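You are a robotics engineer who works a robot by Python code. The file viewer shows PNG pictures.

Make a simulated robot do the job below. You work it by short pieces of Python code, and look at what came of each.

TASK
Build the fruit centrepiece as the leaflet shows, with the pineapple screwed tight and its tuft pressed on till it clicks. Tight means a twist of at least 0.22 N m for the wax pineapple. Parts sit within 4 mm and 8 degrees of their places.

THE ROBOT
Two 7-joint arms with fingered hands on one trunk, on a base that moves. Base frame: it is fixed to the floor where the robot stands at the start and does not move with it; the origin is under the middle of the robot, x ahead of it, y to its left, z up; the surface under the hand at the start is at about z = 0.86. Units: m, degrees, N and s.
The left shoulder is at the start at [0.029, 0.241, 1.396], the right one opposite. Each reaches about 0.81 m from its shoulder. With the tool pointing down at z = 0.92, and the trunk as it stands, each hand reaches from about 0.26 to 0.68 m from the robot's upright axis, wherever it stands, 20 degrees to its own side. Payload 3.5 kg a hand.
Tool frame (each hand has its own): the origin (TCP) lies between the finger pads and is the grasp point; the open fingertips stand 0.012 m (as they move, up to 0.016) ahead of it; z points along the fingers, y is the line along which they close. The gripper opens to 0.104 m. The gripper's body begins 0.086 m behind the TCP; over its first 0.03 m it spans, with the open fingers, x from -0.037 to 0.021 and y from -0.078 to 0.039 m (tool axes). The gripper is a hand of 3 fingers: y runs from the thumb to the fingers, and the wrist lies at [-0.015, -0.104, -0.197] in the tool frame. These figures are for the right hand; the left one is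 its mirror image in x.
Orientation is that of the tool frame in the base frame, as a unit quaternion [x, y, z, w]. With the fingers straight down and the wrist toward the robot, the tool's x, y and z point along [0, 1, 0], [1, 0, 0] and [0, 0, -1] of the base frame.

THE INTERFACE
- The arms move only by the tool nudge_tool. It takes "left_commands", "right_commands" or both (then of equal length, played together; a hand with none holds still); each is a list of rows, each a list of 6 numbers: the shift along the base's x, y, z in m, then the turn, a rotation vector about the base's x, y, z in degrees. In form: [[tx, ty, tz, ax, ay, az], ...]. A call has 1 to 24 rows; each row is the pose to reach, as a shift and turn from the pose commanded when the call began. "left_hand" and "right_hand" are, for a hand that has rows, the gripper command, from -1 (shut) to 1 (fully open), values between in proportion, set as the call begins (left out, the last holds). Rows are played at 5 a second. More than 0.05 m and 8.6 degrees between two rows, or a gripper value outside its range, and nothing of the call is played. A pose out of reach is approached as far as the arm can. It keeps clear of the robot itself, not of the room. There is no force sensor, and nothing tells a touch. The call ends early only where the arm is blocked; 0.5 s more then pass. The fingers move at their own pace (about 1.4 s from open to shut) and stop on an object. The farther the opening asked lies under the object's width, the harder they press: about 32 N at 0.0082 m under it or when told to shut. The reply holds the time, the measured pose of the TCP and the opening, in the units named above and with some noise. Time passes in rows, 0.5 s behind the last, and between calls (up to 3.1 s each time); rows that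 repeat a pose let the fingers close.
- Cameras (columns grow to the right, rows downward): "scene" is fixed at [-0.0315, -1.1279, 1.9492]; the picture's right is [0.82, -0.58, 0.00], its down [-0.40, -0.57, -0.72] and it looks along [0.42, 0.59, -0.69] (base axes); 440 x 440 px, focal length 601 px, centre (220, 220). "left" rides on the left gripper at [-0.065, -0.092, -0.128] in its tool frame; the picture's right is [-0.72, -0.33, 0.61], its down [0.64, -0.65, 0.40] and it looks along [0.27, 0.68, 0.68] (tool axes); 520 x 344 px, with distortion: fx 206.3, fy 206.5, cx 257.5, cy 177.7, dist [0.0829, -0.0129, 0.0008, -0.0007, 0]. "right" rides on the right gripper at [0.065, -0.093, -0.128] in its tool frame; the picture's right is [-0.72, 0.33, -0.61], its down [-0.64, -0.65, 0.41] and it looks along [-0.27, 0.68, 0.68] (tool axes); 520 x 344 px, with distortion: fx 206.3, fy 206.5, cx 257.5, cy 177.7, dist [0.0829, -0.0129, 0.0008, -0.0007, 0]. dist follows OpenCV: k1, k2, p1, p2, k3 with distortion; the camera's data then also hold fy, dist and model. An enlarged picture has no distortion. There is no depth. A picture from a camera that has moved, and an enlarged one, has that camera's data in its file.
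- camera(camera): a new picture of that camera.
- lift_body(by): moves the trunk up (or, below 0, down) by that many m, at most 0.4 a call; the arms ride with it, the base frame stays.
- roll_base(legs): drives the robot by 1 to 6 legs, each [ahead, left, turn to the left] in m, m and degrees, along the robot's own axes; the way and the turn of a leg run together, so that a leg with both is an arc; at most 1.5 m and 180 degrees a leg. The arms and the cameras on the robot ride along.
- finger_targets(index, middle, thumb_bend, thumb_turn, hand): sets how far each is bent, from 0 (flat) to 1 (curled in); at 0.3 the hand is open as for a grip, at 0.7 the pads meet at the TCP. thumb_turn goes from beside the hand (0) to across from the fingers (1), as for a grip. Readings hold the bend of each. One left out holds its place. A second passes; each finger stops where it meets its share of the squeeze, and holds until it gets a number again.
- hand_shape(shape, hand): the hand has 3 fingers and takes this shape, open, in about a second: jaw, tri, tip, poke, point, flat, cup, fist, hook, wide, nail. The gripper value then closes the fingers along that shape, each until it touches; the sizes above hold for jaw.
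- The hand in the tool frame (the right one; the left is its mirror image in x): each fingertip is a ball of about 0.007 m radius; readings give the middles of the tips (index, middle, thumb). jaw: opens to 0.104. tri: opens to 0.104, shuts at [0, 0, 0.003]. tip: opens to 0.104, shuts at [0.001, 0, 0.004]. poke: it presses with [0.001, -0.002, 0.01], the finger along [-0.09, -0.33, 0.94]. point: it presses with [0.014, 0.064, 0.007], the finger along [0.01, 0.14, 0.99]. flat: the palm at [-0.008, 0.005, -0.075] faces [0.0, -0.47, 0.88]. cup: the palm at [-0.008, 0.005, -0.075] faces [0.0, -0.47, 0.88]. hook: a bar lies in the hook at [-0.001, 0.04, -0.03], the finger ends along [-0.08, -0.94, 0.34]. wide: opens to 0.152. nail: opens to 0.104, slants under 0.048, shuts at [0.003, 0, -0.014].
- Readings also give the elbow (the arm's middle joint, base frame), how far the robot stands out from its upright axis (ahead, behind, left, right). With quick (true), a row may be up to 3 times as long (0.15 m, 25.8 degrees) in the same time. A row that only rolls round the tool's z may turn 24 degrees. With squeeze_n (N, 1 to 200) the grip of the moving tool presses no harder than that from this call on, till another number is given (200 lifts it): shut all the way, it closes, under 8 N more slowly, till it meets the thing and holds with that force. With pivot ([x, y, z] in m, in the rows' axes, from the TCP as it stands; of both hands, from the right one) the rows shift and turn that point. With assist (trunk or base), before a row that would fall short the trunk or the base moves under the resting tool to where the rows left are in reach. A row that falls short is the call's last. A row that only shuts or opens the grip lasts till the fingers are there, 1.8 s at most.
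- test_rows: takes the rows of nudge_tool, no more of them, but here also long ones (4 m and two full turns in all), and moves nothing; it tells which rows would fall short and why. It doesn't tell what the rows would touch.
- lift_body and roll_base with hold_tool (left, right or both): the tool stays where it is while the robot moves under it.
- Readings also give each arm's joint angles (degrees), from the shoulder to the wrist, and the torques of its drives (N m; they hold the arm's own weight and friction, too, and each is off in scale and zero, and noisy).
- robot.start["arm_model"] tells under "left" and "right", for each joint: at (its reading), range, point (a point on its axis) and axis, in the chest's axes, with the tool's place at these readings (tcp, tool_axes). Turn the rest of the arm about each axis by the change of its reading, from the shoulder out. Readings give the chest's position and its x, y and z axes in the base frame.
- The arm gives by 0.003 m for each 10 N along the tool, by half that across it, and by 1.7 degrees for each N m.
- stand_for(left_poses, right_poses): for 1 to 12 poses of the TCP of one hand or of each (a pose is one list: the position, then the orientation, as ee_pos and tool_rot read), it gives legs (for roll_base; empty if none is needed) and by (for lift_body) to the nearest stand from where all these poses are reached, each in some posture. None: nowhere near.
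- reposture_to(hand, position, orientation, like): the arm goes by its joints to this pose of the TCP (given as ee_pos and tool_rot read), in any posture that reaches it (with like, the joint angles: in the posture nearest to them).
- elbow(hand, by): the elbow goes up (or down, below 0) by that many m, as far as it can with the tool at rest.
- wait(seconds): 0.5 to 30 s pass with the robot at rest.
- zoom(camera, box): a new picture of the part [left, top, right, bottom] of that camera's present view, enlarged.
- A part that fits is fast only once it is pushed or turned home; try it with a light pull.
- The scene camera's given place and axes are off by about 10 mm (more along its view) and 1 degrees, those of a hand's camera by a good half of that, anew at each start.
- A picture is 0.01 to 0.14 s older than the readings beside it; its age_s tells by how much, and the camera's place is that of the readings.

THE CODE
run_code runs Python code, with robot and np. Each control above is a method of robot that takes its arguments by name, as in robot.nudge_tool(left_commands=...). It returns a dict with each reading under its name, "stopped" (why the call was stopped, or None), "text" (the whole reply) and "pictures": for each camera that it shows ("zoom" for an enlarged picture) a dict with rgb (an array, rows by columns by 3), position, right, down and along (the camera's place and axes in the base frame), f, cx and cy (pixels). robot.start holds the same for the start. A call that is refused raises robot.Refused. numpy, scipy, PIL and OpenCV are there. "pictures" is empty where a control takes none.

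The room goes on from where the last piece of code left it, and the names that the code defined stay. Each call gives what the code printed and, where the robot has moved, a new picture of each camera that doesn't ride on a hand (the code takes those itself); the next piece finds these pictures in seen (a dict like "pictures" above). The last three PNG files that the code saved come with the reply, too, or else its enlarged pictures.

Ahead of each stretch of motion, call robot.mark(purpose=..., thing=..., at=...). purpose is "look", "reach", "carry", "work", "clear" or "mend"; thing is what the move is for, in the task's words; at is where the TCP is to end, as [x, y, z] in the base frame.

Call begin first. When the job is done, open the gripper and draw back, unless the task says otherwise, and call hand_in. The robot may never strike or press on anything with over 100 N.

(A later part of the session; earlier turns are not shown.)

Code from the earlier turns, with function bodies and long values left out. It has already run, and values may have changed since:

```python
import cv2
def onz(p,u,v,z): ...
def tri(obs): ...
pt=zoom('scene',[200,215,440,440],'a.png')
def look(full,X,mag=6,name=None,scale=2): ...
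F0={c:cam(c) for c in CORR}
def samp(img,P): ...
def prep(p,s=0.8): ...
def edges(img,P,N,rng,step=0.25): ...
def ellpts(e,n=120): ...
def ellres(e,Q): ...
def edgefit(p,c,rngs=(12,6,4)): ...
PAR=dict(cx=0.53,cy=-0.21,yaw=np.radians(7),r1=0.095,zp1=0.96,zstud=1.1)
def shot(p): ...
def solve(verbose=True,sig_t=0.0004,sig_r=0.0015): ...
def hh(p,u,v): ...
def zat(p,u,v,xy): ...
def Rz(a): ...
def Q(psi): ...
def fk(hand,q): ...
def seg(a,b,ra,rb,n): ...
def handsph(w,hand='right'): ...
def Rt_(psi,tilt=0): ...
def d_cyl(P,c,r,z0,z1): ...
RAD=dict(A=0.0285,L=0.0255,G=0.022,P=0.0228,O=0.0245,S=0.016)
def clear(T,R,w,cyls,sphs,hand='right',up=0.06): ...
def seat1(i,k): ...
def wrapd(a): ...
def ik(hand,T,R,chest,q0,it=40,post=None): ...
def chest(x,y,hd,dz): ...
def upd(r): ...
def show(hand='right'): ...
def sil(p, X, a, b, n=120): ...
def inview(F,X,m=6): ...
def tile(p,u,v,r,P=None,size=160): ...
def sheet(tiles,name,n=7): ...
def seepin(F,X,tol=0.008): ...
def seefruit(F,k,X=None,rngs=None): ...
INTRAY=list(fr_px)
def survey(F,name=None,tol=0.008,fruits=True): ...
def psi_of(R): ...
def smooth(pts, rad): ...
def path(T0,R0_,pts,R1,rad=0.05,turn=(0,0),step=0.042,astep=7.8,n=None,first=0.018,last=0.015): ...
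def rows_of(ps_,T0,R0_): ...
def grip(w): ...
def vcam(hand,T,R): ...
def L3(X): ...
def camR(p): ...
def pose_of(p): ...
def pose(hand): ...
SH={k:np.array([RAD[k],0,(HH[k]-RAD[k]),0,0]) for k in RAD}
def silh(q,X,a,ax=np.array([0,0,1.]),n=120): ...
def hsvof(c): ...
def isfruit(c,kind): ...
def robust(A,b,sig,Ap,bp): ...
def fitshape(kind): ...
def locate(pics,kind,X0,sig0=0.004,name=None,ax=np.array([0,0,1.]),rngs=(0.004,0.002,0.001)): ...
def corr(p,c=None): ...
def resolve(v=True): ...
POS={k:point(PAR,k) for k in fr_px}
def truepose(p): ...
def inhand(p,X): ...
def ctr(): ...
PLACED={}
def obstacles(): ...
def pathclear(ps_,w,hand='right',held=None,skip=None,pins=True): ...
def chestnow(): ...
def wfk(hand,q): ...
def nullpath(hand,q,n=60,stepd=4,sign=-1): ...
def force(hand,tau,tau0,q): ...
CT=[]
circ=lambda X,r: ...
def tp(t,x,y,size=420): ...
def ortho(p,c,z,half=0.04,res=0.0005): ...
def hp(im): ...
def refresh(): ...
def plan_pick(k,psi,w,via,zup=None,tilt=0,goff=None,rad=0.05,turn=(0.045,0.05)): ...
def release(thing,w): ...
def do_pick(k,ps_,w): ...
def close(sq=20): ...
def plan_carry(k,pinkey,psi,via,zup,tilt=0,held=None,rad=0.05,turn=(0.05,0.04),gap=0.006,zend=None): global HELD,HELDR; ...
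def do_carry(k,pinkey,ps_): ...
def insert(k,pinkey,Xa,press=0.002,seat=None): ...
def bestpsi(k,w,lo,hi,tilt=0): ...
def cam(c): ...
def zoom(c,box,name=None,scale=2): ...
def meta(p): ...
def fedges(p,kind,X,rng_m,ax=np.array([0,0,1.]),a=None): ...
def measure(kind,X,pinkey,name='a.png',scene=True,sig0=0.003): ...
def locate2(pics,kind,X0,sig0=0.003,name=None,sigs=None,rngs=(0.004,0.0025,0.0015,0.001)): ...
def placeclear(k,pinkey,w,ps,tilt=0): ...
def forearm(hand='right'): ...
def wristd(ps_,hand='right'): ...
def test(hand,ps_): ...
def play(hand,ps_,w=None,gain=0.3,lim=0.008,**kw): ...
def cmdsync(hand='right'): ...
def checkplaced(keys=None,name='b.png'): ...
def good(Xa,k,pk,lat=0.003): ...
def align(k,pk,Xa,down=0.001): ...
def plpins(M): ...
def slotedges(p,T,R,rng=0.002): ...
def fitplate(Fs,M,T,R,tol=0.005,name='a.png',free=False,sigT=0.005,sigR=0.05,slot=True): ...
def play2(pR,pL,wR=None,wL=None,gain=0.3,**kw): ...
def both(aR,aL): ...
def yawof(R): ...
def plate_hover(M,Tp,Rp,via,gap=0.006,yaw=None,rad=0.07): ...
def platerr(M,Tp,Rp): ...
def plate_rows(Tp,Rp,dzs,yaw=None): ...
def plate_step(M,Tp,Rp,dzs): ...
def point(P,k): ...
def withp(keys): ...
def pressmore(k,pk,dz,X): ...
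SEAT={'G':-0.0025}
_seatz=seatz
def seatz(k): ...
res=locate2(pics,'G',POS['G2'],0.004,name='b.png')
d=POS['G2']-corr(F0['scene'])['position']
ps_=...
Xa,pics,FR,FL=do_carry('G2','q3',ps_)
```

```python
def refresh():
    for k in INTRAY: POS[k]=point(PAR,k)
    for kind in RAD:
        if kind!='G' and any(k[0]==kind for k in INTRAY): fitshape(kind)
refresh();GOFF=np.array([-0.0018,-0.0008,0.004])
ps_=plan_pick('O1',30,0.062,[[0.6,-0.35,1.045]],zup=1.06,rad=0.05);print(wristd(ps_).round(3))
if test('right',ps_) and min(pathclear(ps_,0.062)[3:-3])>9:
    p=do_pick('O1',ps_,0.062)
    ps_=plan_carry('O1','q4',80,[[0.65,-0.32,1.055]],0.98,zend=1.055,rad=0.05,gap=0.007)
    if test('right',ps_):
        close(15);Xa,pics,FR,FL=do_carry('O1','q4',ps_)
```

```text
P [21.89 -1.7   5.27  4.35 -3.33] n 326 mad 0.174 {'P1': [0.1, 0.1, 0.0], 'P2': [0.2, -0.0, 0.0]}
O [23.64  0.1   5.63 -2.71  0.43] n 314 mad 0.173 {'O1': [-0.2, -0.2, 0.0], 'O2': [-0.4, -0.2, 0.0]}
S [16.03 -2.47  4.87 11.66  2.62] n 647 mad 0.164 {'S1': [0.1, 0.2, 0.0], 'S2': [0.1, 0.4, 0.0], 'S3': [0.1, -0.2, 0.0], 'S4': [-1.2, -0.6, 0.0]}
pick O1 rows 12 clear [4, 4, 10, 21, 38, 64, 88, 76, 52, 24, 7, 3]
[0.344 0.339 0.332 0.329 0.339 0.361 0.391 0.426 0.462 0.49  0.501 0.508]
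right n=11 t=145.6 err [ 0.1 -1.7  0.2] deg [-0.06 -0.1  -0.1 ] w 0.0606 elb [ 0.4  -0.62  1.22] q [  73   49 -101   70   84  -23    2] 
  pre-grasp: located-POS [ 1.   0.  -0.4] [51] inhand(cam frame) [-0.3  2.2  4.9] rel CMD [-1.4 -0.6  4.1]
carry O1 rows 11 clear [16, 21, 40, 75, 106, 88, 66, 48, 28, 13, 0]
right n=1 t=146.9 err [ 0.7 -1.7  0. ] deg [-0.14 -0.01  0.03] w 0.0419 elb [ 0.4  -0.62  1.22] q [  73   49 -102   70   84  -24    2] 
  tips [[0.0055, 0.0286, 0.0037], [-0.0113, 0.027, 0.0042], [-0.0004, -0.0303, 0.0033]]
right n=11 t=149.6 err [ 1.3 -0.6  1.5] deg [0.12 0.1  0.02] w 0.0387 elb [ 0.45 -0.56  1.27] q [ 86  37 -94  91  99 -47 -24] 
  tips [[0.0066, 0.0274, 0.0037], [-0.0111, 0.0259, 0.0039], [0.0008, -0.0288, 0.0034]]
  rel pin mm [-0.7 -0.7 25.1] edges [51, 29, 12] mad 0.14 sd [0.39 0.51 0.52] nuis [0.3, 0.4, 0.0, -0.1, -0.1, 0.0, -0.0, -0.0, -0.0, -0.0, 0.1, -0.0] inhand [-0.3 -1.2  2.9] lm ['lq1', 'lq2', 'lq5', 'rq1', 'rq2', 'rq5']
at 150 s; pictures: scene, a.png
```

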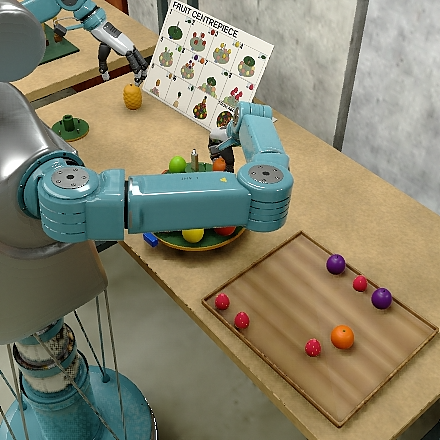

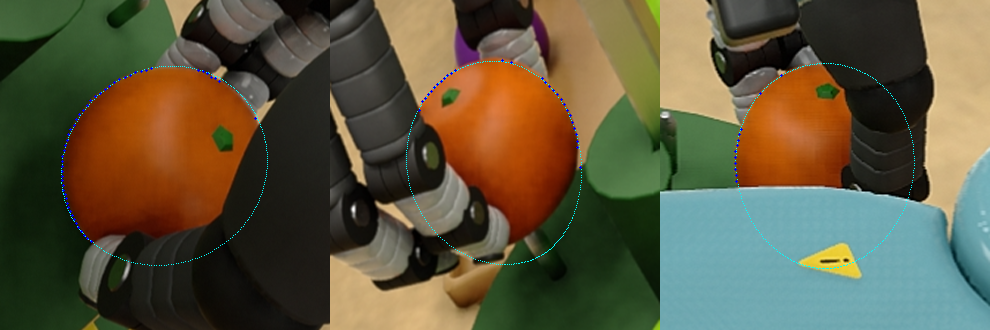

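```python
if insert('O1','q4',Xa,press=0.0025):
    release('orange',0.058)
    bestpsi('P2',0.058,-40,10)
    ps_=plan_pick('P2',-10,0.058,[[0.65,-0.33,1.04]],zup=1.06,rad=0.05);print(test('right',ps_),wristd(ps_).round(3))
```

```text
right n=5 t=150.9 err [0.6 0.5 2.9] deg [0.2  0.06 0.01] w 0.0387 elb [ 0.45 -0.56  1.26] q [ 84  36 -96  88  98 -44 -26] 
  force [ 1.1 -0.1  6.4] tips [[0.0066, 0.0274, 0.0037], [-0.0111, 0.0259, 0.0039], [0.0008, -0.0288, 0.0034]]
  rel pin mm [ 0.1 -0.1 -2.5] edges [25, 24, 5] mad 0.08 sd [0.43 0.52 0.52] nuis [-0.3, 0.0, -0.1, 0.0, 0.0, 0.0, 0.0, -0.0, 0.0, 0.0, -0.2, 0.0] inhand [-0.4 -1.1  0.3] lm ['lq1', 'lq2', 'lq5', 'rq1', 'rq2', 'rq5']
  seat err [0.1 0.  0. ] True
right n=1 t=152.1 err [ 0.2  0.5 -0.2] deg [0.09 0.07 0.01] w 0.0574 elb [ 0.45 -0.56  1.26] q [ 84  36 -96  88  98 -44 -26] 
P2 [(-40, 15), (-35, 18), (-30, 21), (-25, 24), (-20, 27), (-15, 30), (-10, 33), (-5, 36), (0, 39), (5, 38), (10, 35)]
pick P2 rows 17 clear [1, 1, 7, 13, 24, 51, 86, 109, 114, 89, 77, 73, 72, 51, 25, 7, 3]
True [0.456 0.452 0.447 0.442 0.441 0.441 0.442 0.445 0.451 0.46  0.471 0.484
 0.5   0.518 0.534 0.544 0.551]
at 152 s; pictures: scene, a.png
```

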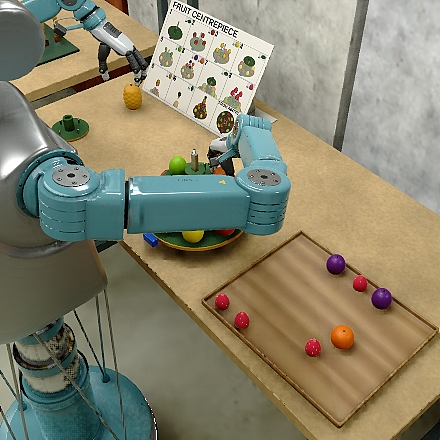

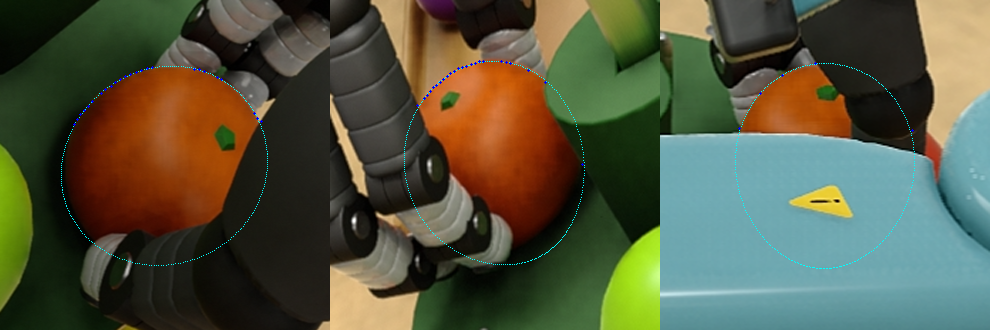

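```python
p=do_pick('P2',ps_,None)
print(placeclear('P2','q5',0.052,range(-12,16,3)),placeclear('P2','q5',0.04,range(-12,16,3)))
ps_=plan_carry('P2','q5',1,[[0.67,-0.33,1.075],[0.635,-0.19,1.08]],0.98,zend=1.07,rad=0.05,gap=0.007);print(test('right',ps_),wristd(ps_).round(3))
```

```text
right n=16 t=155.7 err [ 2.3 -0.5  0.6] deg [-0.24  0.1   0.18] w 0.0576 elb [ 0.39 -0.64  1.22] q [  72   52 -103   50   79  -25   30] 
  pre-grasp: located-POS [-1.1  0.3  0.7] [62] inhand(cam frame) [-1.5 -1.4  2.2] rel CMD [-1.8 -1.5  4.2]
[2, 3, 4, 4, 5, 6, 4, 3, 1, 0] [7, 7, 8, 8, 9, 8, 6, 5, 3, 2]
carry P2 rows 18 clear [21, 28, 44, 62, 74, 79, 84, 101, 125, 126, 102, 73, 48, 35, 33, 24, 17, 3]
True [0.543 0.533 0.517 0.494 0.473 0.454 0.438 0.425 0.415 0.408 0.405 0.406
 0.41  0.418 0.424 0.42  0.42  0.422]
at 156 s; pictures: scene, a.png
```

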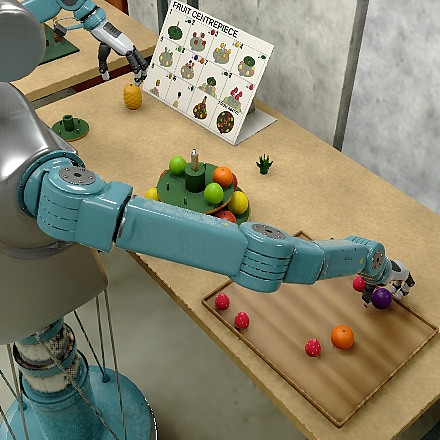

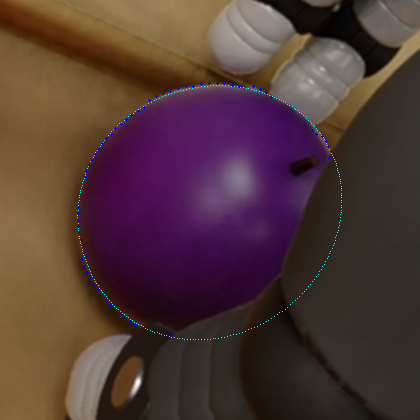

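```python
close(15);Xa,pics,FR,FL=do_carry('P2','q5',ps_);print(forearm())
```

```text
right n=1 t=157.2 err [ 1.2 -0.5  0.1] deg [-0.16  0.07  0.13] w 0.0371 elb [ 0.39 -0.64  1.22] q [  72   52 -103   50   79  -25   31] 
  tips [[0.0055, 0.0243, 0.0039], [-0.0108, 0.0243, 0.0035], [0.0004, -0.0269, 0.0029]]
right n=18 t=161.2 err [-0.7 -0.2 -0.4] deg [-0.08 -0.24 -0.03] w 0.0354 elb [ 0.48 -0.45  1.28] q [  90   15 -100   99   47  -83   97] 
  tips [[0.0055, 0.0243, 0.0039], [-0.0108, 0.0243, 0.0035], [0.0004, -0.0269, 0.0029]]
  rel pin mm [-1.  -1.  25.5] edges [38, 74, 0] mad 0.10 sd [0.62 0.81 0.78] nuis [0.0, -0.0, -0.0, -0.0, -0.0, 0.0, -0.0, -0.0, 0.0, -0.0, 0.1, 0.0] inhand [-2.7 -2.3  3.8] lm ['lq1', 'lq2']
93
at 161 s; pictures: scene, a.png
```

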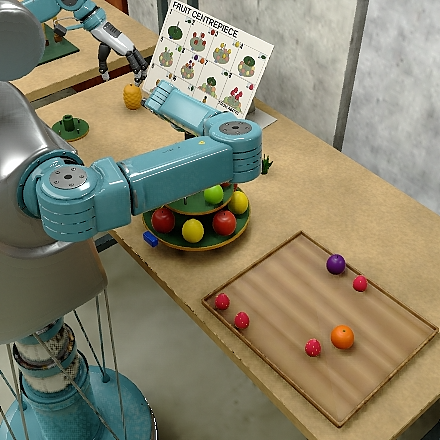

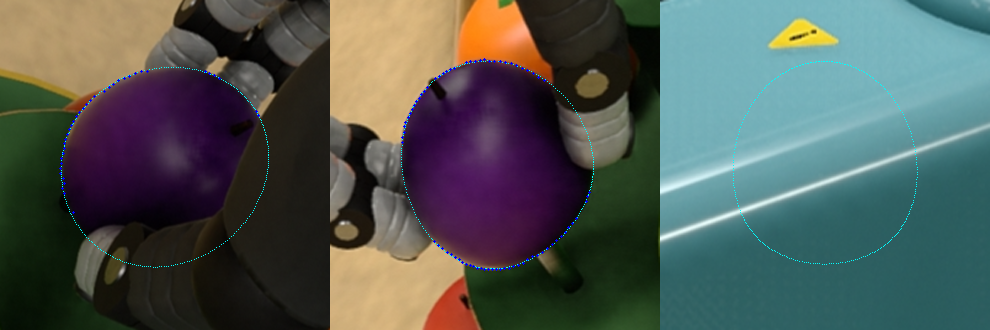

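```python
if insert('P2','q5',Xa,press=0.0025):
    release('plum',0.0555)
    bestpsi('P1',0.0555,15,55)
    ps_=plan_pick('P1',35,0.0555,[[0.63,-0.19,1.075],[0.665,-0.33,1.05]],zup=1.075,rad=0.05,turn=(0.15,0.05));print(test('right',ps_),wristd(ps_).round(3))
```

```text
right n=5 t=162.7 err [-0.3  0.7  2.2] deg [ 0.03 -0.09 -0.02] w 0.0355 elb [ 0.48 -0.45  1.26] q [  87   14 -102   96   44  -81   98] 
  force [1.4 0.4 3.7] tips [[0.0055, 0.0243, 0.0039], [-0.0107, 0.0241, 0.0032], [0.0005, -0.027, 0.0028]]
  rel pin mm [ 0.7  1.4 -1.1] edges [34, 52, 0] mad 0.15 sd [0.64 0.75 0.81] nuis [-0.4, 0.1, -0.3, 0.1, 0.0, 0.1, 0.0, 0.0, 0.0, -0.0, 0.5, 0.0] inhand [-1.3 -1.6  1.7] lm ['lq1', 'lq2']
  seat err [ 0.6  1.4 -0.4] True
right n=1 t=164.1 err [-1.1 -0.9 -0.2] deg [ 0.03 -0.09 -0.02] w 0.0553 elb [ 0.47 -0.45  1.26] q [  86   14 -102   96   44  -80   98] 
P1 [(15, 51), (20, 48), (25, 45), (30, 42), (35, 39), (40, 36), (45, 33), (50, 31), (55, 28)]
pick P1 rows 16 clear [0, 0, 9, 18, 21, 29, 37, 64, 89, 115, 112, 83, 53, 23, 5, 1]
True [0.429 0.425 0.42  0.421 0.415 0.407 0.402 0.404 0.413 0.428 0.449 0.473
 0.501 0.524 0.534 0.541]
at 164 s; pictures: scene, a.png
```

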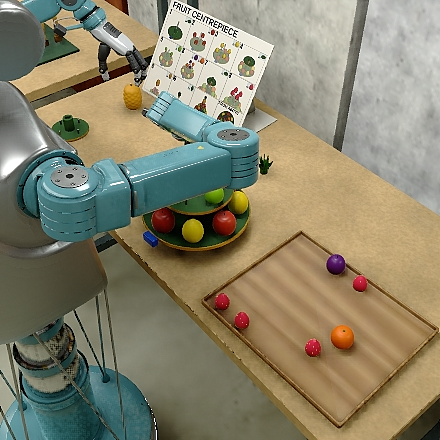

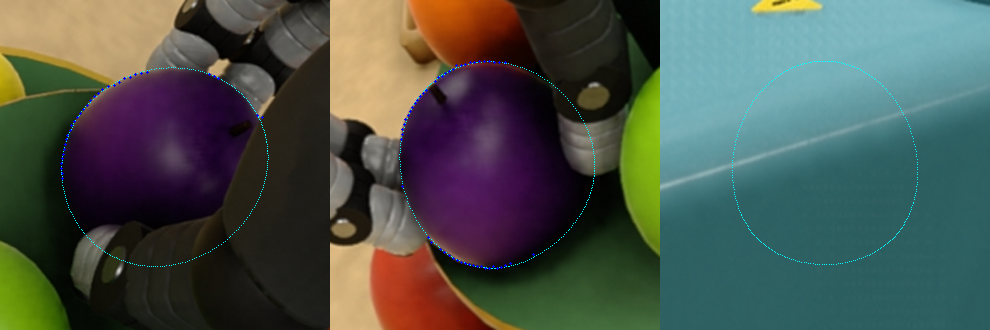

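```python
p=do_pick('P1',ps_,None);checkplaced(['q0','q3','q4','q5'])
ps_=plan_carry('P1','q2',100,[[0.6,-0.4,1.05],[0.5,-0.29,1.065]],0.98,zend=1.055,rad=0.05,gap=0.007);print(test('right',ps_),wristd(ps_).round(3))
```

```text
right n=15 t=167.4 err [-1.5 -0.4  1. ] deg [ 0.15  0.05 -0.28] w 0.0555 elb [ 0.4  -0.63  1.21] q [ 68  50 -93  56 113 -30 -38] 
  pre-grasp: located-POS [-0.3  0.5  1.5] [62] inhand(cam frame) [-2.9  2.7  3.7] rel CMD [-2.  -0.4  4.3]
q0 G1 [ 0.2 -0.5  0.1] [82, 115] [0.3 0.4 0.4]
q3 G2 [1.2 0.1 0.2] [88, 47] [0.3 0.4 0.4]
q4 O1 [-0.   0.   0.9] [70, 56] [0.3 0.4 0.4]
q5 P2 [0.5 0.8 0.6] [52, 86] [0.3 0.4 0.4]
carry P1 rows 14 clear [33, 39, 58, 90, 126, 130, 105, 74, 48, 32, 29, 25, 17, 3]
True [0.533 0.523 0.512 0.492 0.468 0.446 0.424 0.404 0.387 0.372 0.361 0.364
 0.367 0.369]
at 167 s; pictures: scene, a.png, b.png
```

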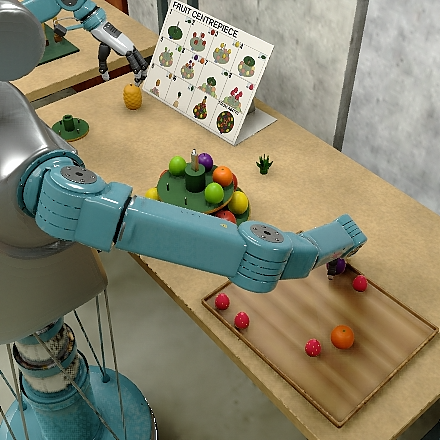

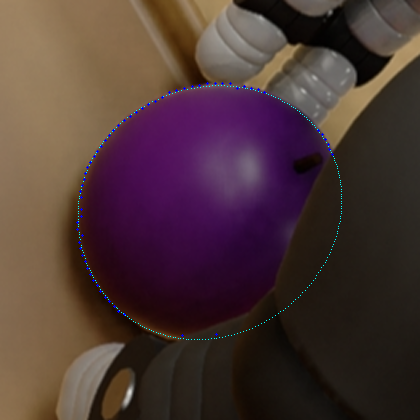

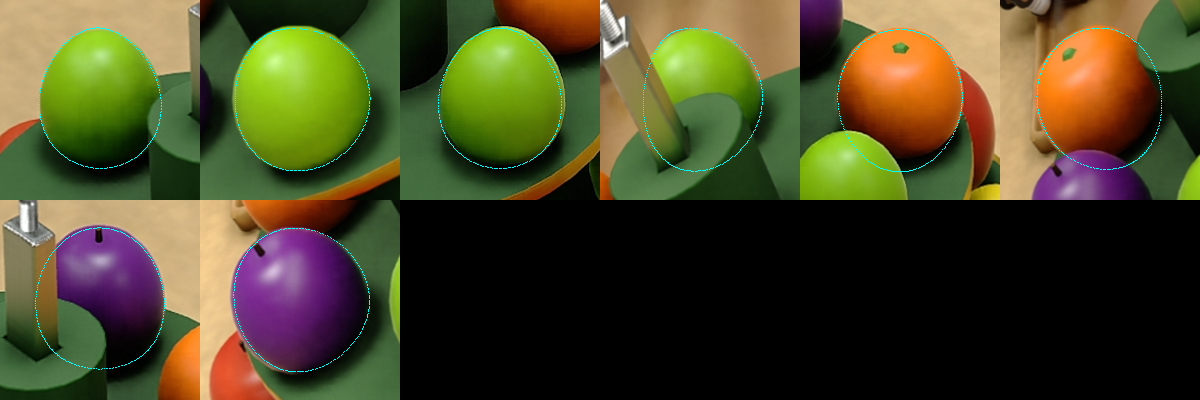

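```python
close(15);Xa,pics,FR,FL=do_carry('P1','q2',ps_)
if good(Xa,'P1','q2') and insert('P1','q2',Xa,press=0.0025):
    release('plum',0.059)
    bestpsi('O2',0.059,40,90)
    ps_=plan_pick('O2',55,0.059,[[0.52,-0.33,1.04]],zup=1.06,rad=0.05);print(test('right',ps_),wristd(ps_).round(3))
```

```text
right n=1 t=169.0 err [-1.6 -0.   1.1] deg [ 0.11  0.03 -0.2 ] w 0.0364 elb [ 0.4  -0.63  1.22] q [ 69  50 -93  56 113 -30 -38] 
  tips [[0.0055, 0.0236, 0.0037], [-0.0115, 0.0247, 0.0036], [0.0004, -0.0272, 0.003]]
right n=14 t=172.2 err [ 0.9 -1.1  0.3] deg [-0.23 -0.02  0.21] w 0.0362 elb [ 0.43 -0.61  1.27] q [ 87  45 -96 112 100 -49 -32] 
  tips [[0.0055, 0.0236, 0.0037], [-0.0115, 0.0247, 0.0036], [0.0004, -0.0272, 0.003]]
  rel pin mm [ 0.9 -1.1 25.2] edges [42, 13, 15] mad 0.09 sd [0.31 0.74 0.73] nuis [-0.4, -0.3, -0.2, 0.1, 0.0, -0.0, 0.0, 0.1, 0.1, 0.0, 0.1, 0.0] inhand [-2.5 -1.3  4.4] lm ['lq1']
right n=5 t=173.7 err [0.4 0.5 1.4] deg [-0.03 -0.23  0.15] w 0.0358 elb [ 0.43 -0.6   1.26] q [ 84  44 -98 111  98 -46 -34] 
  force [-1.4 -1.3  9. ] tips [[0.0058, 0.0229, 0.0042], [-0.0115, 0.0247, 0.0036], [0.0004, -0.0272, 0.003]]
  rel pin mm [-0.1  1.7  0.7] edges [43, 7, 0] mad 0.06 sd [0.4  0.96 1.19] nuis [-0.8, 0.1, 0.1, 0.1, 0.0, 0.0, -0.0, -0.0, 0.0, 0.0, -0.0, 0.0] inhand [-2.7  0.5  0.6] lm ['lq1']
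  seat err [-0.1  1.7  1.4] False
at 174 s; pictures: scene, a.png
```

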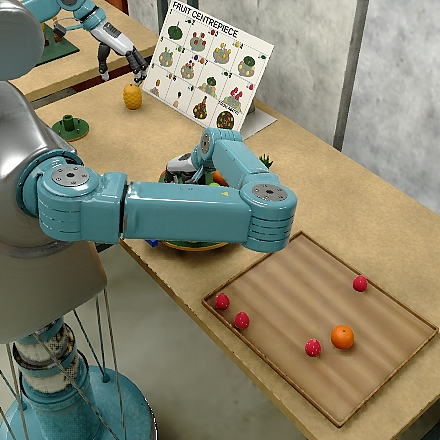

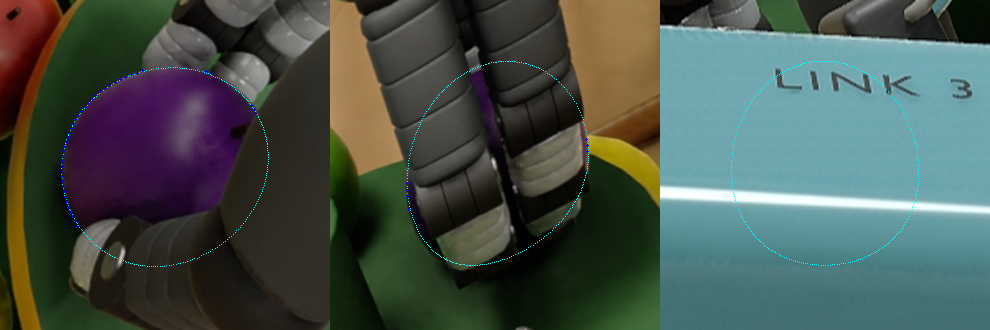

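```python
PLACED['q2']=('P1',point(PAR,'q2')+[0,0,seatz('P1')])
release('plum',0.059)
bestpsi('O2',0.059,40,90)
ps_=plan_pick('O2',55,0.059,[[0.52,-0.33,1.04]],zup=1.06,rad=0.05);print(wristd(ps_).round(3))
if test('right',ps_) and min(pathclear(ps_,0.059)[3:-3])>9:
    p=do_pick('O2',ps_,None);checkplaced(['q2'])
    print(list(range(70,131,5)),placeclear('O2','q1',0.055,range(70,131,5)),placeclear('O2','q1',0.043,range(70,131,5)))
    ps_=plan_carry('O2','q1',80,[[0.53,-0.42,1.04],[0.47,-0.27,1.075]],0.98,zend=1.07,rad=0.05,gap=0.007);print(test('right',ps_),wristd(ps_).round(3))
```

```text
right n=1 t=175.0 err [-0.4  0.3 -1.3] deg [-0.04 -0.12  0.15] w 0.0583 elb [ 0.43 -0.6   1.26] q [ 83  44 -98 110  98 -46 -34] 
O2 [(40, 26), (45, 30), (50, 33), (55, 36), (60, 39), (65, 42), (70, 45), (75, 44), (80, 41), (85, 37), (90, 34)]
pick O2 rows 16 clear [3, 3, 9, 9, 16, 24, 51, 83, 109, 122, 95, 70, 51, 25, 6, 1]
[0.378 0.372 0.367 0.367 0.37  0.376 0.386 0.399 0.416 0.436 0.458 0.482
 0.508 0.528 0.539 0.546]
at 175 s; pictures: scene
```

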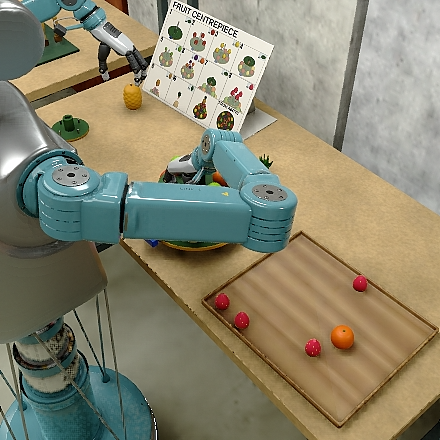

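```python
p=do_pick('O2',ps_,None);checkplaced(['q2'])
print(list(range(70,131,5)),placeclear('O2','q1',0.055,range(70,131,5)),placeclear('O2','q1',0.043,range(70,131,5)))
ps_=plan_carry('O2','q1',80,[[0.53,-0.42,1.04],[0.47,-0.27,1.075]],0.98,zend=1.07,rad=0.05,gap=0.007);print(test('right',ps_),wristd(ps_).round(3))
```

```text
right n=15 t=178.4 err [ 1.1  1.8 -1.5] deg [ 0.11 -0.03  0.09] w 0.0584 elb [ 0.32 -0.69  1.23] q [ 58  68 -88  52 145 -51 -94] 
  pre-grasp: located-POS [0.4 0.5 0.1] [37] inhand(cam frame) [-3.2 -0.9  3.3] rel CMD [-1.8 -1.4  3.5]
q2 P1 [0.7 0.3 0.7] [89, 77] [0.3 0.4 0.3]
[70, 75, 80, 85, 90, 95, 100, 105, 110, 115, 120, 125, 130] [0, 3, 4, 2, 0, 0, 0, 0, 0, 2, 4, 5, 2] [2, 5, 7, 6, 5, 4, 4, 4, 5, 6, 7, 6, 4]
carry O2 rows 18 clear [25, 31, 47, 68, 85, 104, 129, 129, 111, 83, 62, 47, 35, 23, 20, 23, 13, 0]
True [0.539 0.529 0.513 0.485 0.457 0.43  0.404 0.381 0.361 0.342 0.324 0.31
 0.301 0.303 0.319 0.341 0.351 0.354]
at 178 s; pictures: scene, a.png, b.png
```

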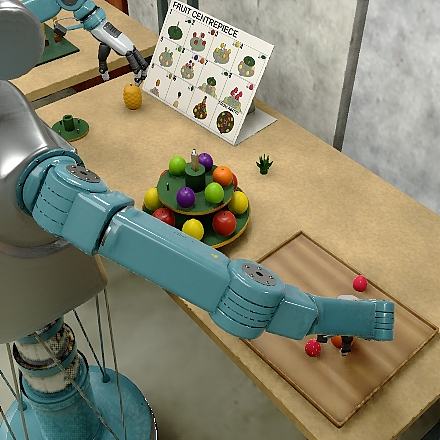

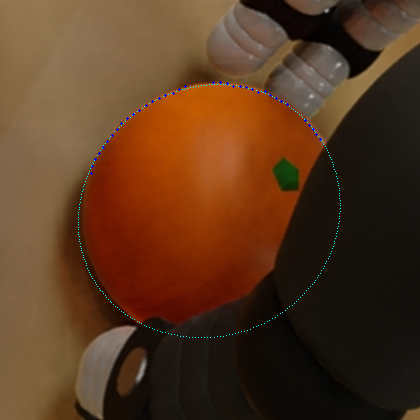

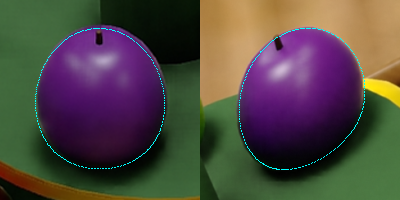

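```python
def refit(kind,items,name='b.png',rngs=(0.004,0.003,0.002,0.001)):
    # items: (picture, centre, sigma of that centre)
    Xs=[np.array(i[1],float) for i in items];n=len(items);X0=[x.copy() for x in Xs]
    for rng in rngs:
        A=[];b=[];sg=[];E=[]
        for i,(pp_,_,s) in enumerate(items):
            e=fedges(pp_,kind,Xs[i],rng);N,nz,r,_,m=e;E.append(e);M=np.zeros((len(r),3*n+5));M[:,3*i:3*i+3]=N;M[:,-5:]=nz[:,None]**np.arange(5);A.append(M);b.append(r);sg.append(np.full(len(r),(0.0001+0.4*m)*rng/0.001))
        A=np.vstack(A);b=np.concatenate(b);sg=np.concatenate(sg);w=np.r_[np.repeat([3/i[2] for i in items],3),[1/0.01]*5]/(rng/0.001)
        x,res,_=robust(A,b,sg,np.diag(w),w*np.r_[np.concatenate([X0[i]-Xs[i] for i in range(n)]),np.zeros(5)]);SH[kind]=SH[kind]+x[-5:]
        for i in range(n): Xs[i]+=x[3*i:3*i+3]
    print(kind,(SH[kind]*1000).round(2),'mad',(np.median(np.abs(res))*1000).round(2),[((Xs[i]-X0[i])*1000).round(1).tolist() for i in range(n)],[len(e[0]) for e in E])
    tiles=[]
    for (pp_,_,_),X,e in zip(items,Xs,E):
        uv=silh(corr(pp_),X,SH[kind],n=300)[0];u,v=uv.mean(0);r=int(np.abs(uv-[u,v]).max()*1.4);t=tile(pp_,u,v,r,uv,260)
        for x_,y_ in (e[3]-[u,v])*260/(2*r)+129.5: cv2.circle(t,(int(round(x_)),int(round(y_))),1,(0,0,255),-1)
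        tiles.append(t)
    sheet(tiles,name,4)
FL=cam('left');Xo=PLACED['q4'][1]+[0,0,0.0003]
refit('O',[(look(F0['scene'],Xo,6),Xo,0.0004),(look(FL,Xo,5),Xo,0.0004),(p,POS['O2'],0.001)])
close(15);Xa,pics,FR,FL=do_carry('O2','q1',ps_)
```

```text
O [ 23.48   1.6   10.53 -20.29  13.15] mad 0.11 [[-0.1, 0.3, 0.2], [0.3, 0.3, -0.2], [-0.1, 0.2, 0.1]] [63, 44, 49]
right n=1 t=179.8 err [ 0.7  1.3 -0.8] deg [-0.03  0.01  0.06] w 0.0419 elb [ 0.32 -0.69  1.23] q [ 58  68 -88  52 145 -51 -94] 
  tips [[0.0063, 0.0266, 0.004], [-0.0109, 0.0285, 0.0047], [0.0003, -0.0293, 0.0033]]
right n=18 t=183.8 err [-2.2  1.1 -1.2] deg [0.35 0.08 0.13] w 0.0409 elb [ 0.45 -0.56  1.25] q [ 82  36 -93 117  70 -49  13] 
  tips [[0.0063, 0.0253, 0.0039], [-0.0112, 0.0268, 0.0037], [-0.001, -0.0289, 0.0034]]
  rel pin mm [-1.   1.6 22.4] edges [15, 19, 20] mad 0.15 sd [0.35 0.51 0.5 ] nuis [-0.5, 0.4, 0.1, -0.0, 0.0, -0.0, 0.2, -0.1, -0.0, 0.0, 0.4, 0.0] inhand [-1.3 -0.3  4.2] lm []
at 184 s; pictures: scene, b.png, a.png
```

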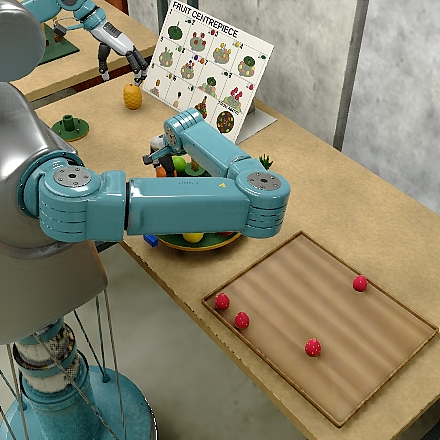

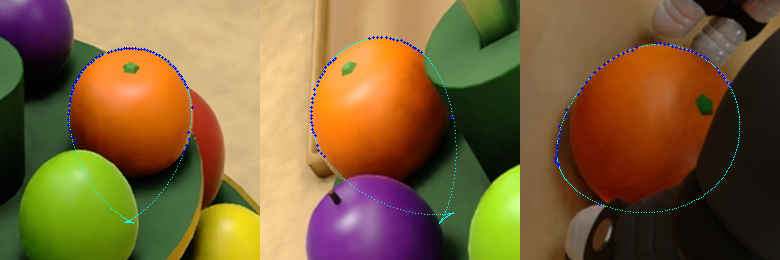

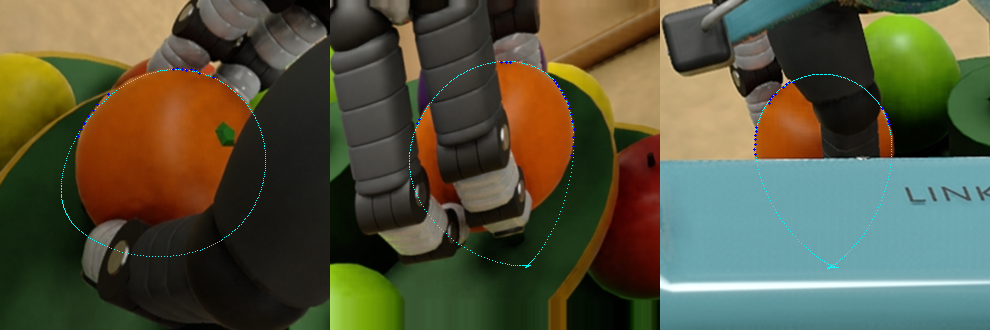

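```python
SH['O']=np.array([23.55,0,2.8,0,0])/1000
Xa,pics,FR,FL=measure('O',Xa,'q1')
```

```text
rel pin mm [-1.3  1.3 24.1] edges [41, 38, 23] mad 0.14 sd [0.28 0.39 0.38] nuis [-1.0, 0.4, -0.1, 0.0, -0.0, 0.0, 0.3, -0.1, 0.1, 0.0, 0.3, 0.0] inhand [-1.  -0.6  2.5] lm []
at 184 s; pictures: a.png
```

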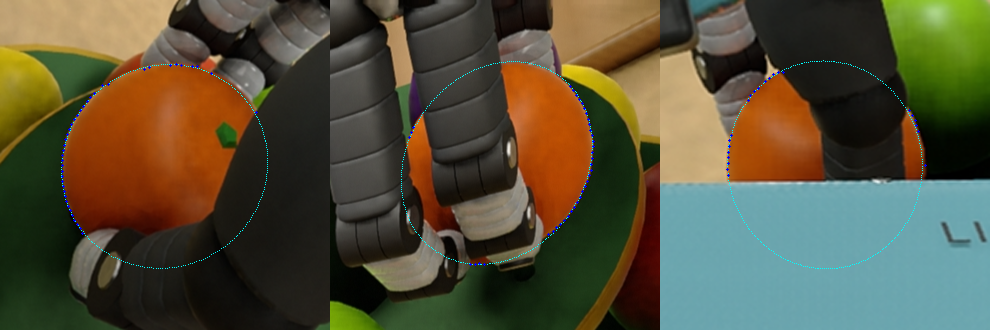

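```python
if insert('O2','q1',Xa,press=0.002,seat=-0.0015): release('orange',0.056)
X3=np.array([0.445,0.335,0.905]);s3=look(F0['scene'],X3,6,'b.png')
```

```text
right n=5 t=185.4 err [0.2 0.1 1.2] deg [-0.11 -0.03  0.09] w 0.0409 elb [ 0.45 -0.56  1.24] q [ 79  35 -94 115  67 -48  12] 
  force [-1.6  0.2  4.8] tips [[0.0063, 0.0253, 0.0039], [-0.0112, 0.0268, 0.0037], [0.0006, -0.0282, 0.0028]]
  rel pin mm [ 0.8  0.2 -1.4] edges [42, 41, 9] mad 0.10 sd [0.34 0.39 0.4 ] nuis [-0.4, 0.1, -0.1, 0.0, 0.0, 0.0, 0.1, -0.0, 0.0, 0.0, -0.0, 0.0] inhand [-1.8 -0.2  0.4] lm []
  seat err [0.8 0.2 0.1] True
right n=1 t=186.6 err [ 0.2 -1.1 -0.7] deg [-0.33 -0.01 -0.02] w 0.0548 elb [ 0.44 -0.56  1.24] q [ 79  35 -94 115  67 -48  12]
at 187 s; pictures: scene, a.png, b.png
```

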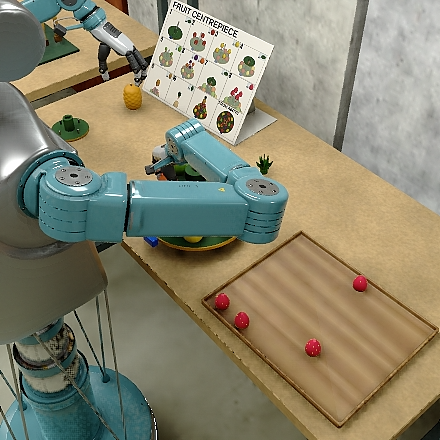

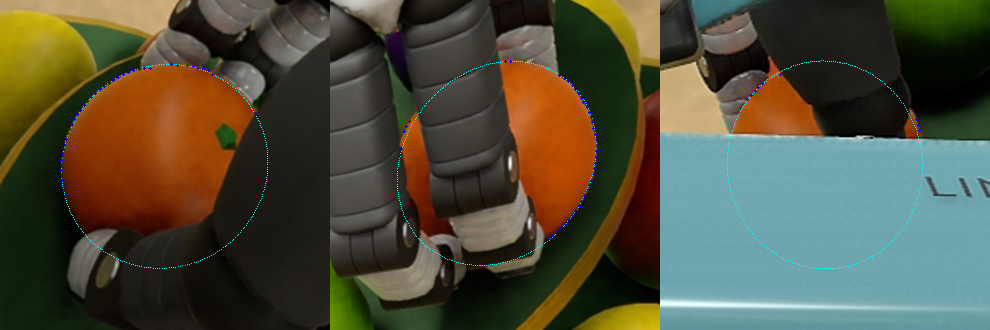

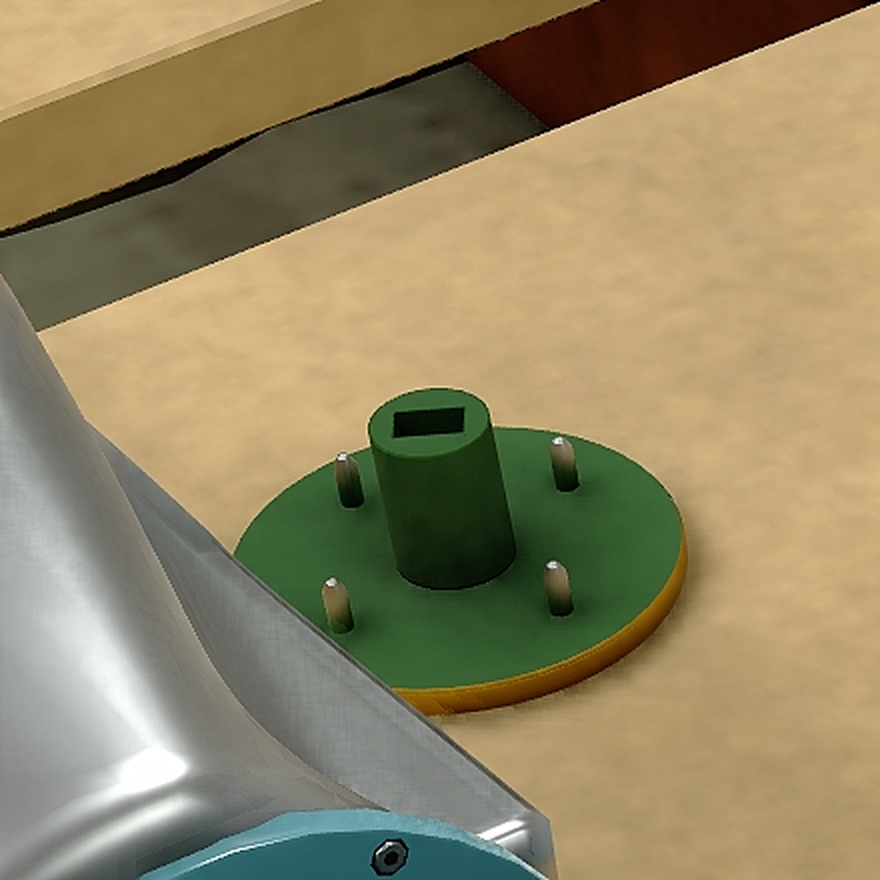

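```python
B=np.array([onz(*hh(s3,*q),0.8655) for q in [(351,501),(567,484),(560,609),(341,626)]]);c3=B.mean(0);print(c3,np.linalg.norm(B-c3,axis=1),np.degrees(np.arctan2(*(B-c3)[:,1::-1].T)))
print([zat(*hh(s3,*q),b[:2]) for q,b in zip([(342,456),(559,440),(552,565),(331,581)],B)],zat(*hh(s3,429,422),c3[:2]))
zt=zat(*hh(s3,429,422),c3[:2])[0]
P=np.array([onz(*hh(s3,*q),zt) for q in [(394,412),(465,407),(464,432),(393,438)]]);E=np.roll(P,-1,0)-P;print(np.linalg.norm(E,axis=1),np.degrees(np.arctan2(E[:,1],E[:,0])))
print('hub',np.linalg.norm(onz(*hh(s3,369,425),zt)-onz(*hh(s3,491,419),zt)),'rim',np.linalg.norm(onz(*hh(s3,682,540),0.8655)-c3),np.linalg.norm(onz(*hh(s3,440,688),0.8655)-c3))
for k in ('S1','S2','S3','S4'): print(k,POS[k].round(4))
look(F0['scene'],POS['S3'],6,'a.png');Xp=np.array([0.69,0.37,0.9]);sp_=look(F0['scene'],Xp,6,'b.png')
```

```text
[0.44632823 0.34320337 0.8655    ] [0.03791627 0.03822368 0.03787442 0.03798994] [ 108.72933051   18.26560554  -71.62378698 -161.67305574]
[(np.float64(0.8792265674417239), np.float64(0.000187594426001341)), (np.float64(0.878958412995462), np.float64(0.00010172325796788485)), (np.float64(0.8788661202019994), np.float64(0.0001384747213584351)), (np.float64(0.8791814134006641), np.float64(4.601165084331996e-06))] (np.float64(0.9053986684607156), np.float64(0.0003154368068594016))
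[0.01734944 0.01083359 0.01725874 0.01125751] [ -26.99120056 -115.82957214  154.40900058   64.61467382]
hub 0.029821657320996474 rim 0.05645004798692051 0.055915609854191875
S1 [ 0.4469 -0.4567  0.8778]
S2 [ 0.4528 -0.5217  0.8778]
S3 [ 0.5337 -0.6599  0.8778]
S4 [ 0.7327 -0.5914  0.8778]
at 187 s; pictures: a.png, b.png
```

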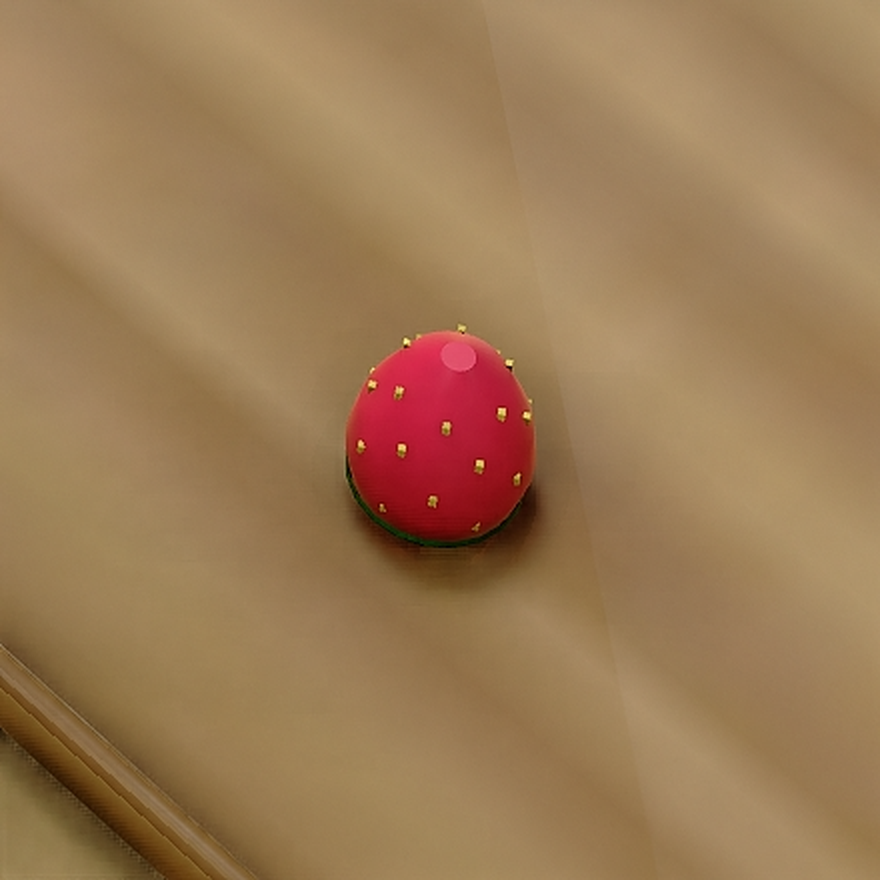

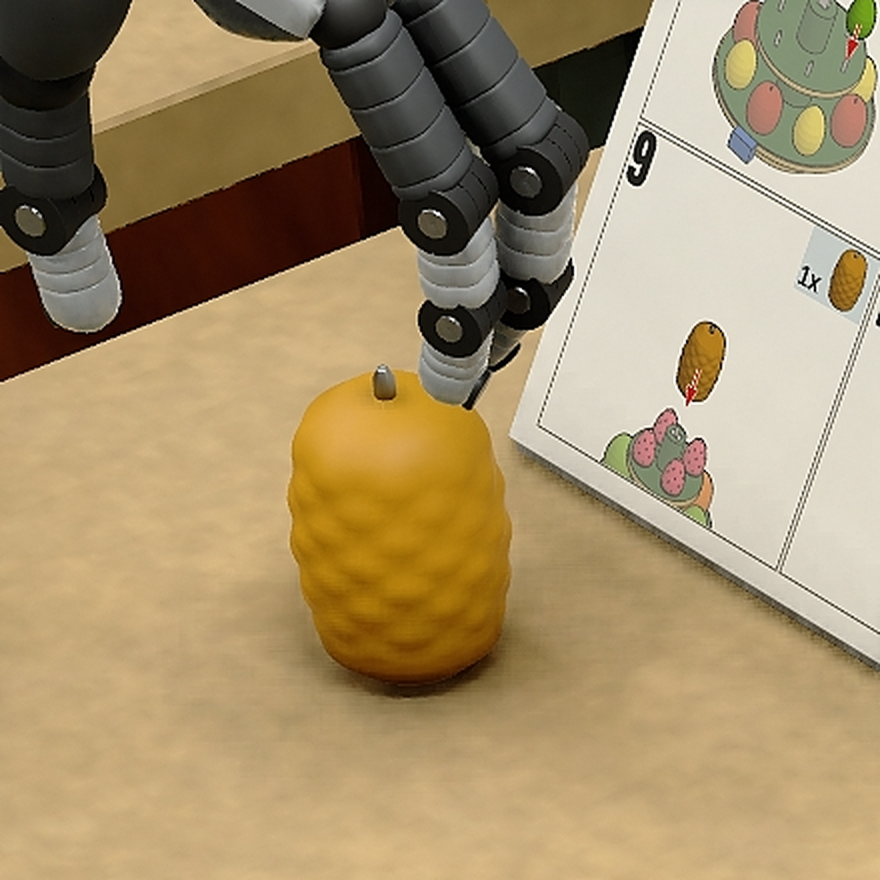

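```python
zr=0.8725
TC=np.array([onz(*hh(pt,*q),zr) for q in [(371,113),(8,371),(513,829),(877,474)]]);print(TC.round(3))
print(tri([tp(CT[0],228,175),tp(CT[1],252,188)]))
RIM=np.vstack([np.linspace(TC[i],TC[(i+1)%4],90) for i in range(4)]);cT=TC.mean(0);RIM=RIM+0.003*np.sign(cT-RIM)*[1,1,0]-[0,0,0.003]
def rimclear(T,R,w):
    A=handsph(w);P=T+R.apply(A[:,:3]);return (np.linalg.norm(P[:,None]-RIM[None],axis=2)-A[:,3:4]-0.0035).min()
psis=np.arange(-50,141,10);print('   ',' '.join('%3d'%a for a in psis))
GS=np.array([-0.0018,-0.0008,0.0025])
for k in ('S1','S2','S3','S4'):
    sp=[(POS[j],0.017) for j in INTRAY if j!=k]
    print(k,' ',' '.join('%3d'%(1000*min(0.099,rimclear(POS[k]-Rt_(a).apply(GS),Rt_(a),0.044),clear(POS[k]-Rt_(a).apply(GS),Rt_(a),0.044,[],sp))) for a in psis),' d',wristd([(POS[k],Rt_(a)) for a in (-30,20,60,90)]).round(3))
PAR3=dict(c3x=PAR['cx'],c3y=PAR['cy'],yaw3=PAR['yaw']+np.pi/2,r3=0.038,zp3=1.055)
cy3=[(ctr(),0.057,1.035,1.0415),(ctr(),0.015,1.035,1.082),(ctr(),0.004,1.035,1.095)]
for i in range(4):
    X=lambda j:point(PAR3,'r%d'%(j%4))*[1,1,0]+[0,0,1.0415+0.0138]
    print('r%d '%i,' '.join('%3d'%(1000*clear(X(i)-Rt_(a).apply(GS),Rt_(a),0.042,cy3[1:],[(X(i+j),0.017) for j in (1,2,3)])) for a in psis))
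```

```text
[[ 0.737 -0.382  0.872]
 [ 0.414 -0.426  0.872]
 [ 0.465 -0.816  0.872]
 [ 0.789 -0.773  0.872]]
(array([ 0.7360494 , -0.38218119,  0.87349562]), [np.float64(9.004118403279142e-05), np.float64(9.004118403290927e-05)])
    -50 -40 -30 -20 -10   0  10  20  30  40  50  60  70  80  90 100 110 120 130 140
S1    -1   0  -3  -4  -4  -4  -4  -4  -4  -4  -3  -4  -5  -5  -5  -5  -5  -5  -5  -5  d [0.291 0.3   0.347 0.388]
S2     0  -2  -4  -4  -3  -3  -3  -3  -4  -4  -4  -2   0   1   1   1   0  -3  -5  -5  d [0.296 0.324 0.377 0.417]
S3    59  54  50  47  45  43  43  43  45  47  50  54  58  63  68  64  59  53  48  43  d [0.393 0.443 0.506 0.546]
S4    -2  -4  -5  -5  -4  -5  -5  -5  -4  -5  -5  -5  -2   0   4   9  14   9   5   1  d [0.528 0.557 0.62  0.669]
r0  -22 -17 -19 -21 -15  -9  -5  -7  -6  -2   2   8   6   2   0  -1  -3  -9 -14 -18
r1    6   6   1  -3  -6  -7  -5 -10 -16 -22 -17 -19 -21 -15  -9  -5  -7  -6  -2   2
r2  -14 -18 -18 -15 -10  -4  -1   0   2   6   6   1  -3  -6  -7  -5 -10 -16 -22 -17
r3   -2   2   8   6   2   0  -1  -3  -9 -14 -18 -18 -15 -10  -4  -1   0   2   6   6
at 187 s; pictures: none, as the robot has not moved
```

```python
RIM[:,2]=0.8702
GS=np.array([-0.0018,-0.0008,0.0055])
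psis=np.arange(-70,141,10);print('   ',' '.join('%3d'%a for a in psis))
for k,oth in (('S1',['S2']),('S1',[]),('S2',['S1']),('S2',[]),('S4',[])):
    sp=[(POS[j],0.017) for j in oth]
    print(k,len(oth),' '.join('%3.0f'%(1000*min(0.099,rimclear(POS[k]-Rt_(a).apply(GS),Rt_(a),0.041),clear(POS[k]-Rt_(a).apply(GS),Rt_(a),0.041,[],sp))) for a in psis))
for i in range(4):
  for nb in ((),(1,),(3,),(1,3)):
    X=lambda j:point(PAR3,'r%d'%(j%4))*[1,1,0]+[0,0,1.0415+0.0138]
    print('r%d '%i,' '.join('%3d'%(1000*clear(X(i)-Rt_(a).apply(GS),Rt_(a),0.041,cy3[1:],[(X(i+j),0.017) for j in nb])) for a in psis),[(i+j)%4 for j in nb])
for k in ('S1','S2','S4'): 
    FR=None
ims=[]
for k in ('S1','S2','S4'):
    pS=look(F0['scene'],POS[k],6);uv=silh(corr(pS),POS[k],SH['S'],n=200)[0];ims.append(tile(pS,*uv.mean(0),110,uv,400))
sheet(ims,'a.png')
```

```text
-70 -60 -50 -40 -30 -20 -10   0  10  20  30  40  50  60  70  80  90 100 110 120 130 140
S1 1  -1  -0   1   2  -1  -2  -2  -2  -2  -2  -2  -2  -1  -2  -3  -3  -3  -3  -3  -3  -3  -3
S1 0  -1  -0   1   2  -1  -2  -2  -2  -2  -2  -2  -2  -1  -2  -3  -3  -3  -3  -3  -3  -3  -3
S2 1  10   6   3  -0  -2  -2  -2  -2  -2  -2  -2  -2  -2  -1   2   4   4   4   1  -2  -3  -3
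S2 0  10   6   3  -0  -2  -2  -2  -2  -2  -2  -2  -2  -2  -1   2   5   9   5   1  -2  -3  -3
S4 0   6   2  -1  -2  -3  -3  -3  -3  -3  -3  -3  -3  -3  -2  -1   2   6  10  15  11   7   4
r0  -10 -16 -22 -17 -19 -21 -15  -9  -4   1   6  11  16  20  18  13   8   2  -3  -9 -14 -16 []
r0  -10 -16 -22 -17 -19 -21 -15  -9  -4   1   6  11  16  12   7   4   1   0  -3  -9 -14 -16 [1]
r0  -10 -16 -22 -17 -19 -21 -15  -9  -4  -5  -4  -1   3   8  13  13   8   2  -3  -9 -14 -16 [3]
r0  -10 -16 -22 -17 -19 -21 -15  -9  -4  -5  -4  -1   3   8   7   4   1   0  -3  -9 -14 -16 [1, 3]
r1    7  12  16  19  14  10   5   0  -5 -10 -16 -22 -17 -19 -21 -15  -9  -4   1   6  11  16 []
r1    7  12  12   7   2  -2  -4  -5  -5 -10 -16 -22 -17 -19 -21 -15  -9  -4   1   6  11  16 [2]
r1    1   3   6  11  14  10   5   0  -5 -10 -16 -22 -17 -19 -21 -15  -9  -4  -5  -4  -1   3 [0]
r1    1   3   6   7   2  -2  -4  -5  -5 -10 -16 -22 -17 -19 -21 -15  -9  -4  -5  -4  -1   3 [2, 0]
r2   -3  -9 -14 -16 -17 -15  -9  -4   1   7  12  16  19  14  10   5   0  -5 -10 -16 -22 -17 []
r2   -3  -9 -14 -16 -17 -15  -9  -4   1   7  12  12   7   2  -2  -4  -5  -5 -10 -16 -22 -17 [3]
r2   -3  -9 -14 -16 -17 -15  -9  -4   0   1   3   6  11  14  10   5   0  -5 -10 -16 -22 -17 [1]
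r2   -3  -9 -14 -16 -17 -15  -9  -4   0   1   3   6   7   2  -2  -4  -5  -5 -10 -16 -22 -17 [3, 1]
r3    1   6  11  16  20  18  13   8   2  -3  -9 -14 -16 -17 -15  -9  -4   1   7  12  16  19 []
r3    1   6  11  16  12   7   4   1   0  -3  -9 -14 -16 -17 -15  -9  -4   1   7  12  12   7 [0]
r3   -5  -4  -1   3   8  13  13   8   2  -3  -9 -14 -16 -17 -15  -9  -4   0   1   3   6  11 [2]
r3   -5  -4  -1   3   8   7   4   1   0  -3  -9 -14 -16 -17 -15  -9  -4   0   1   3   6   7 [0, 2]
at 187 s; pictures: a.png
```

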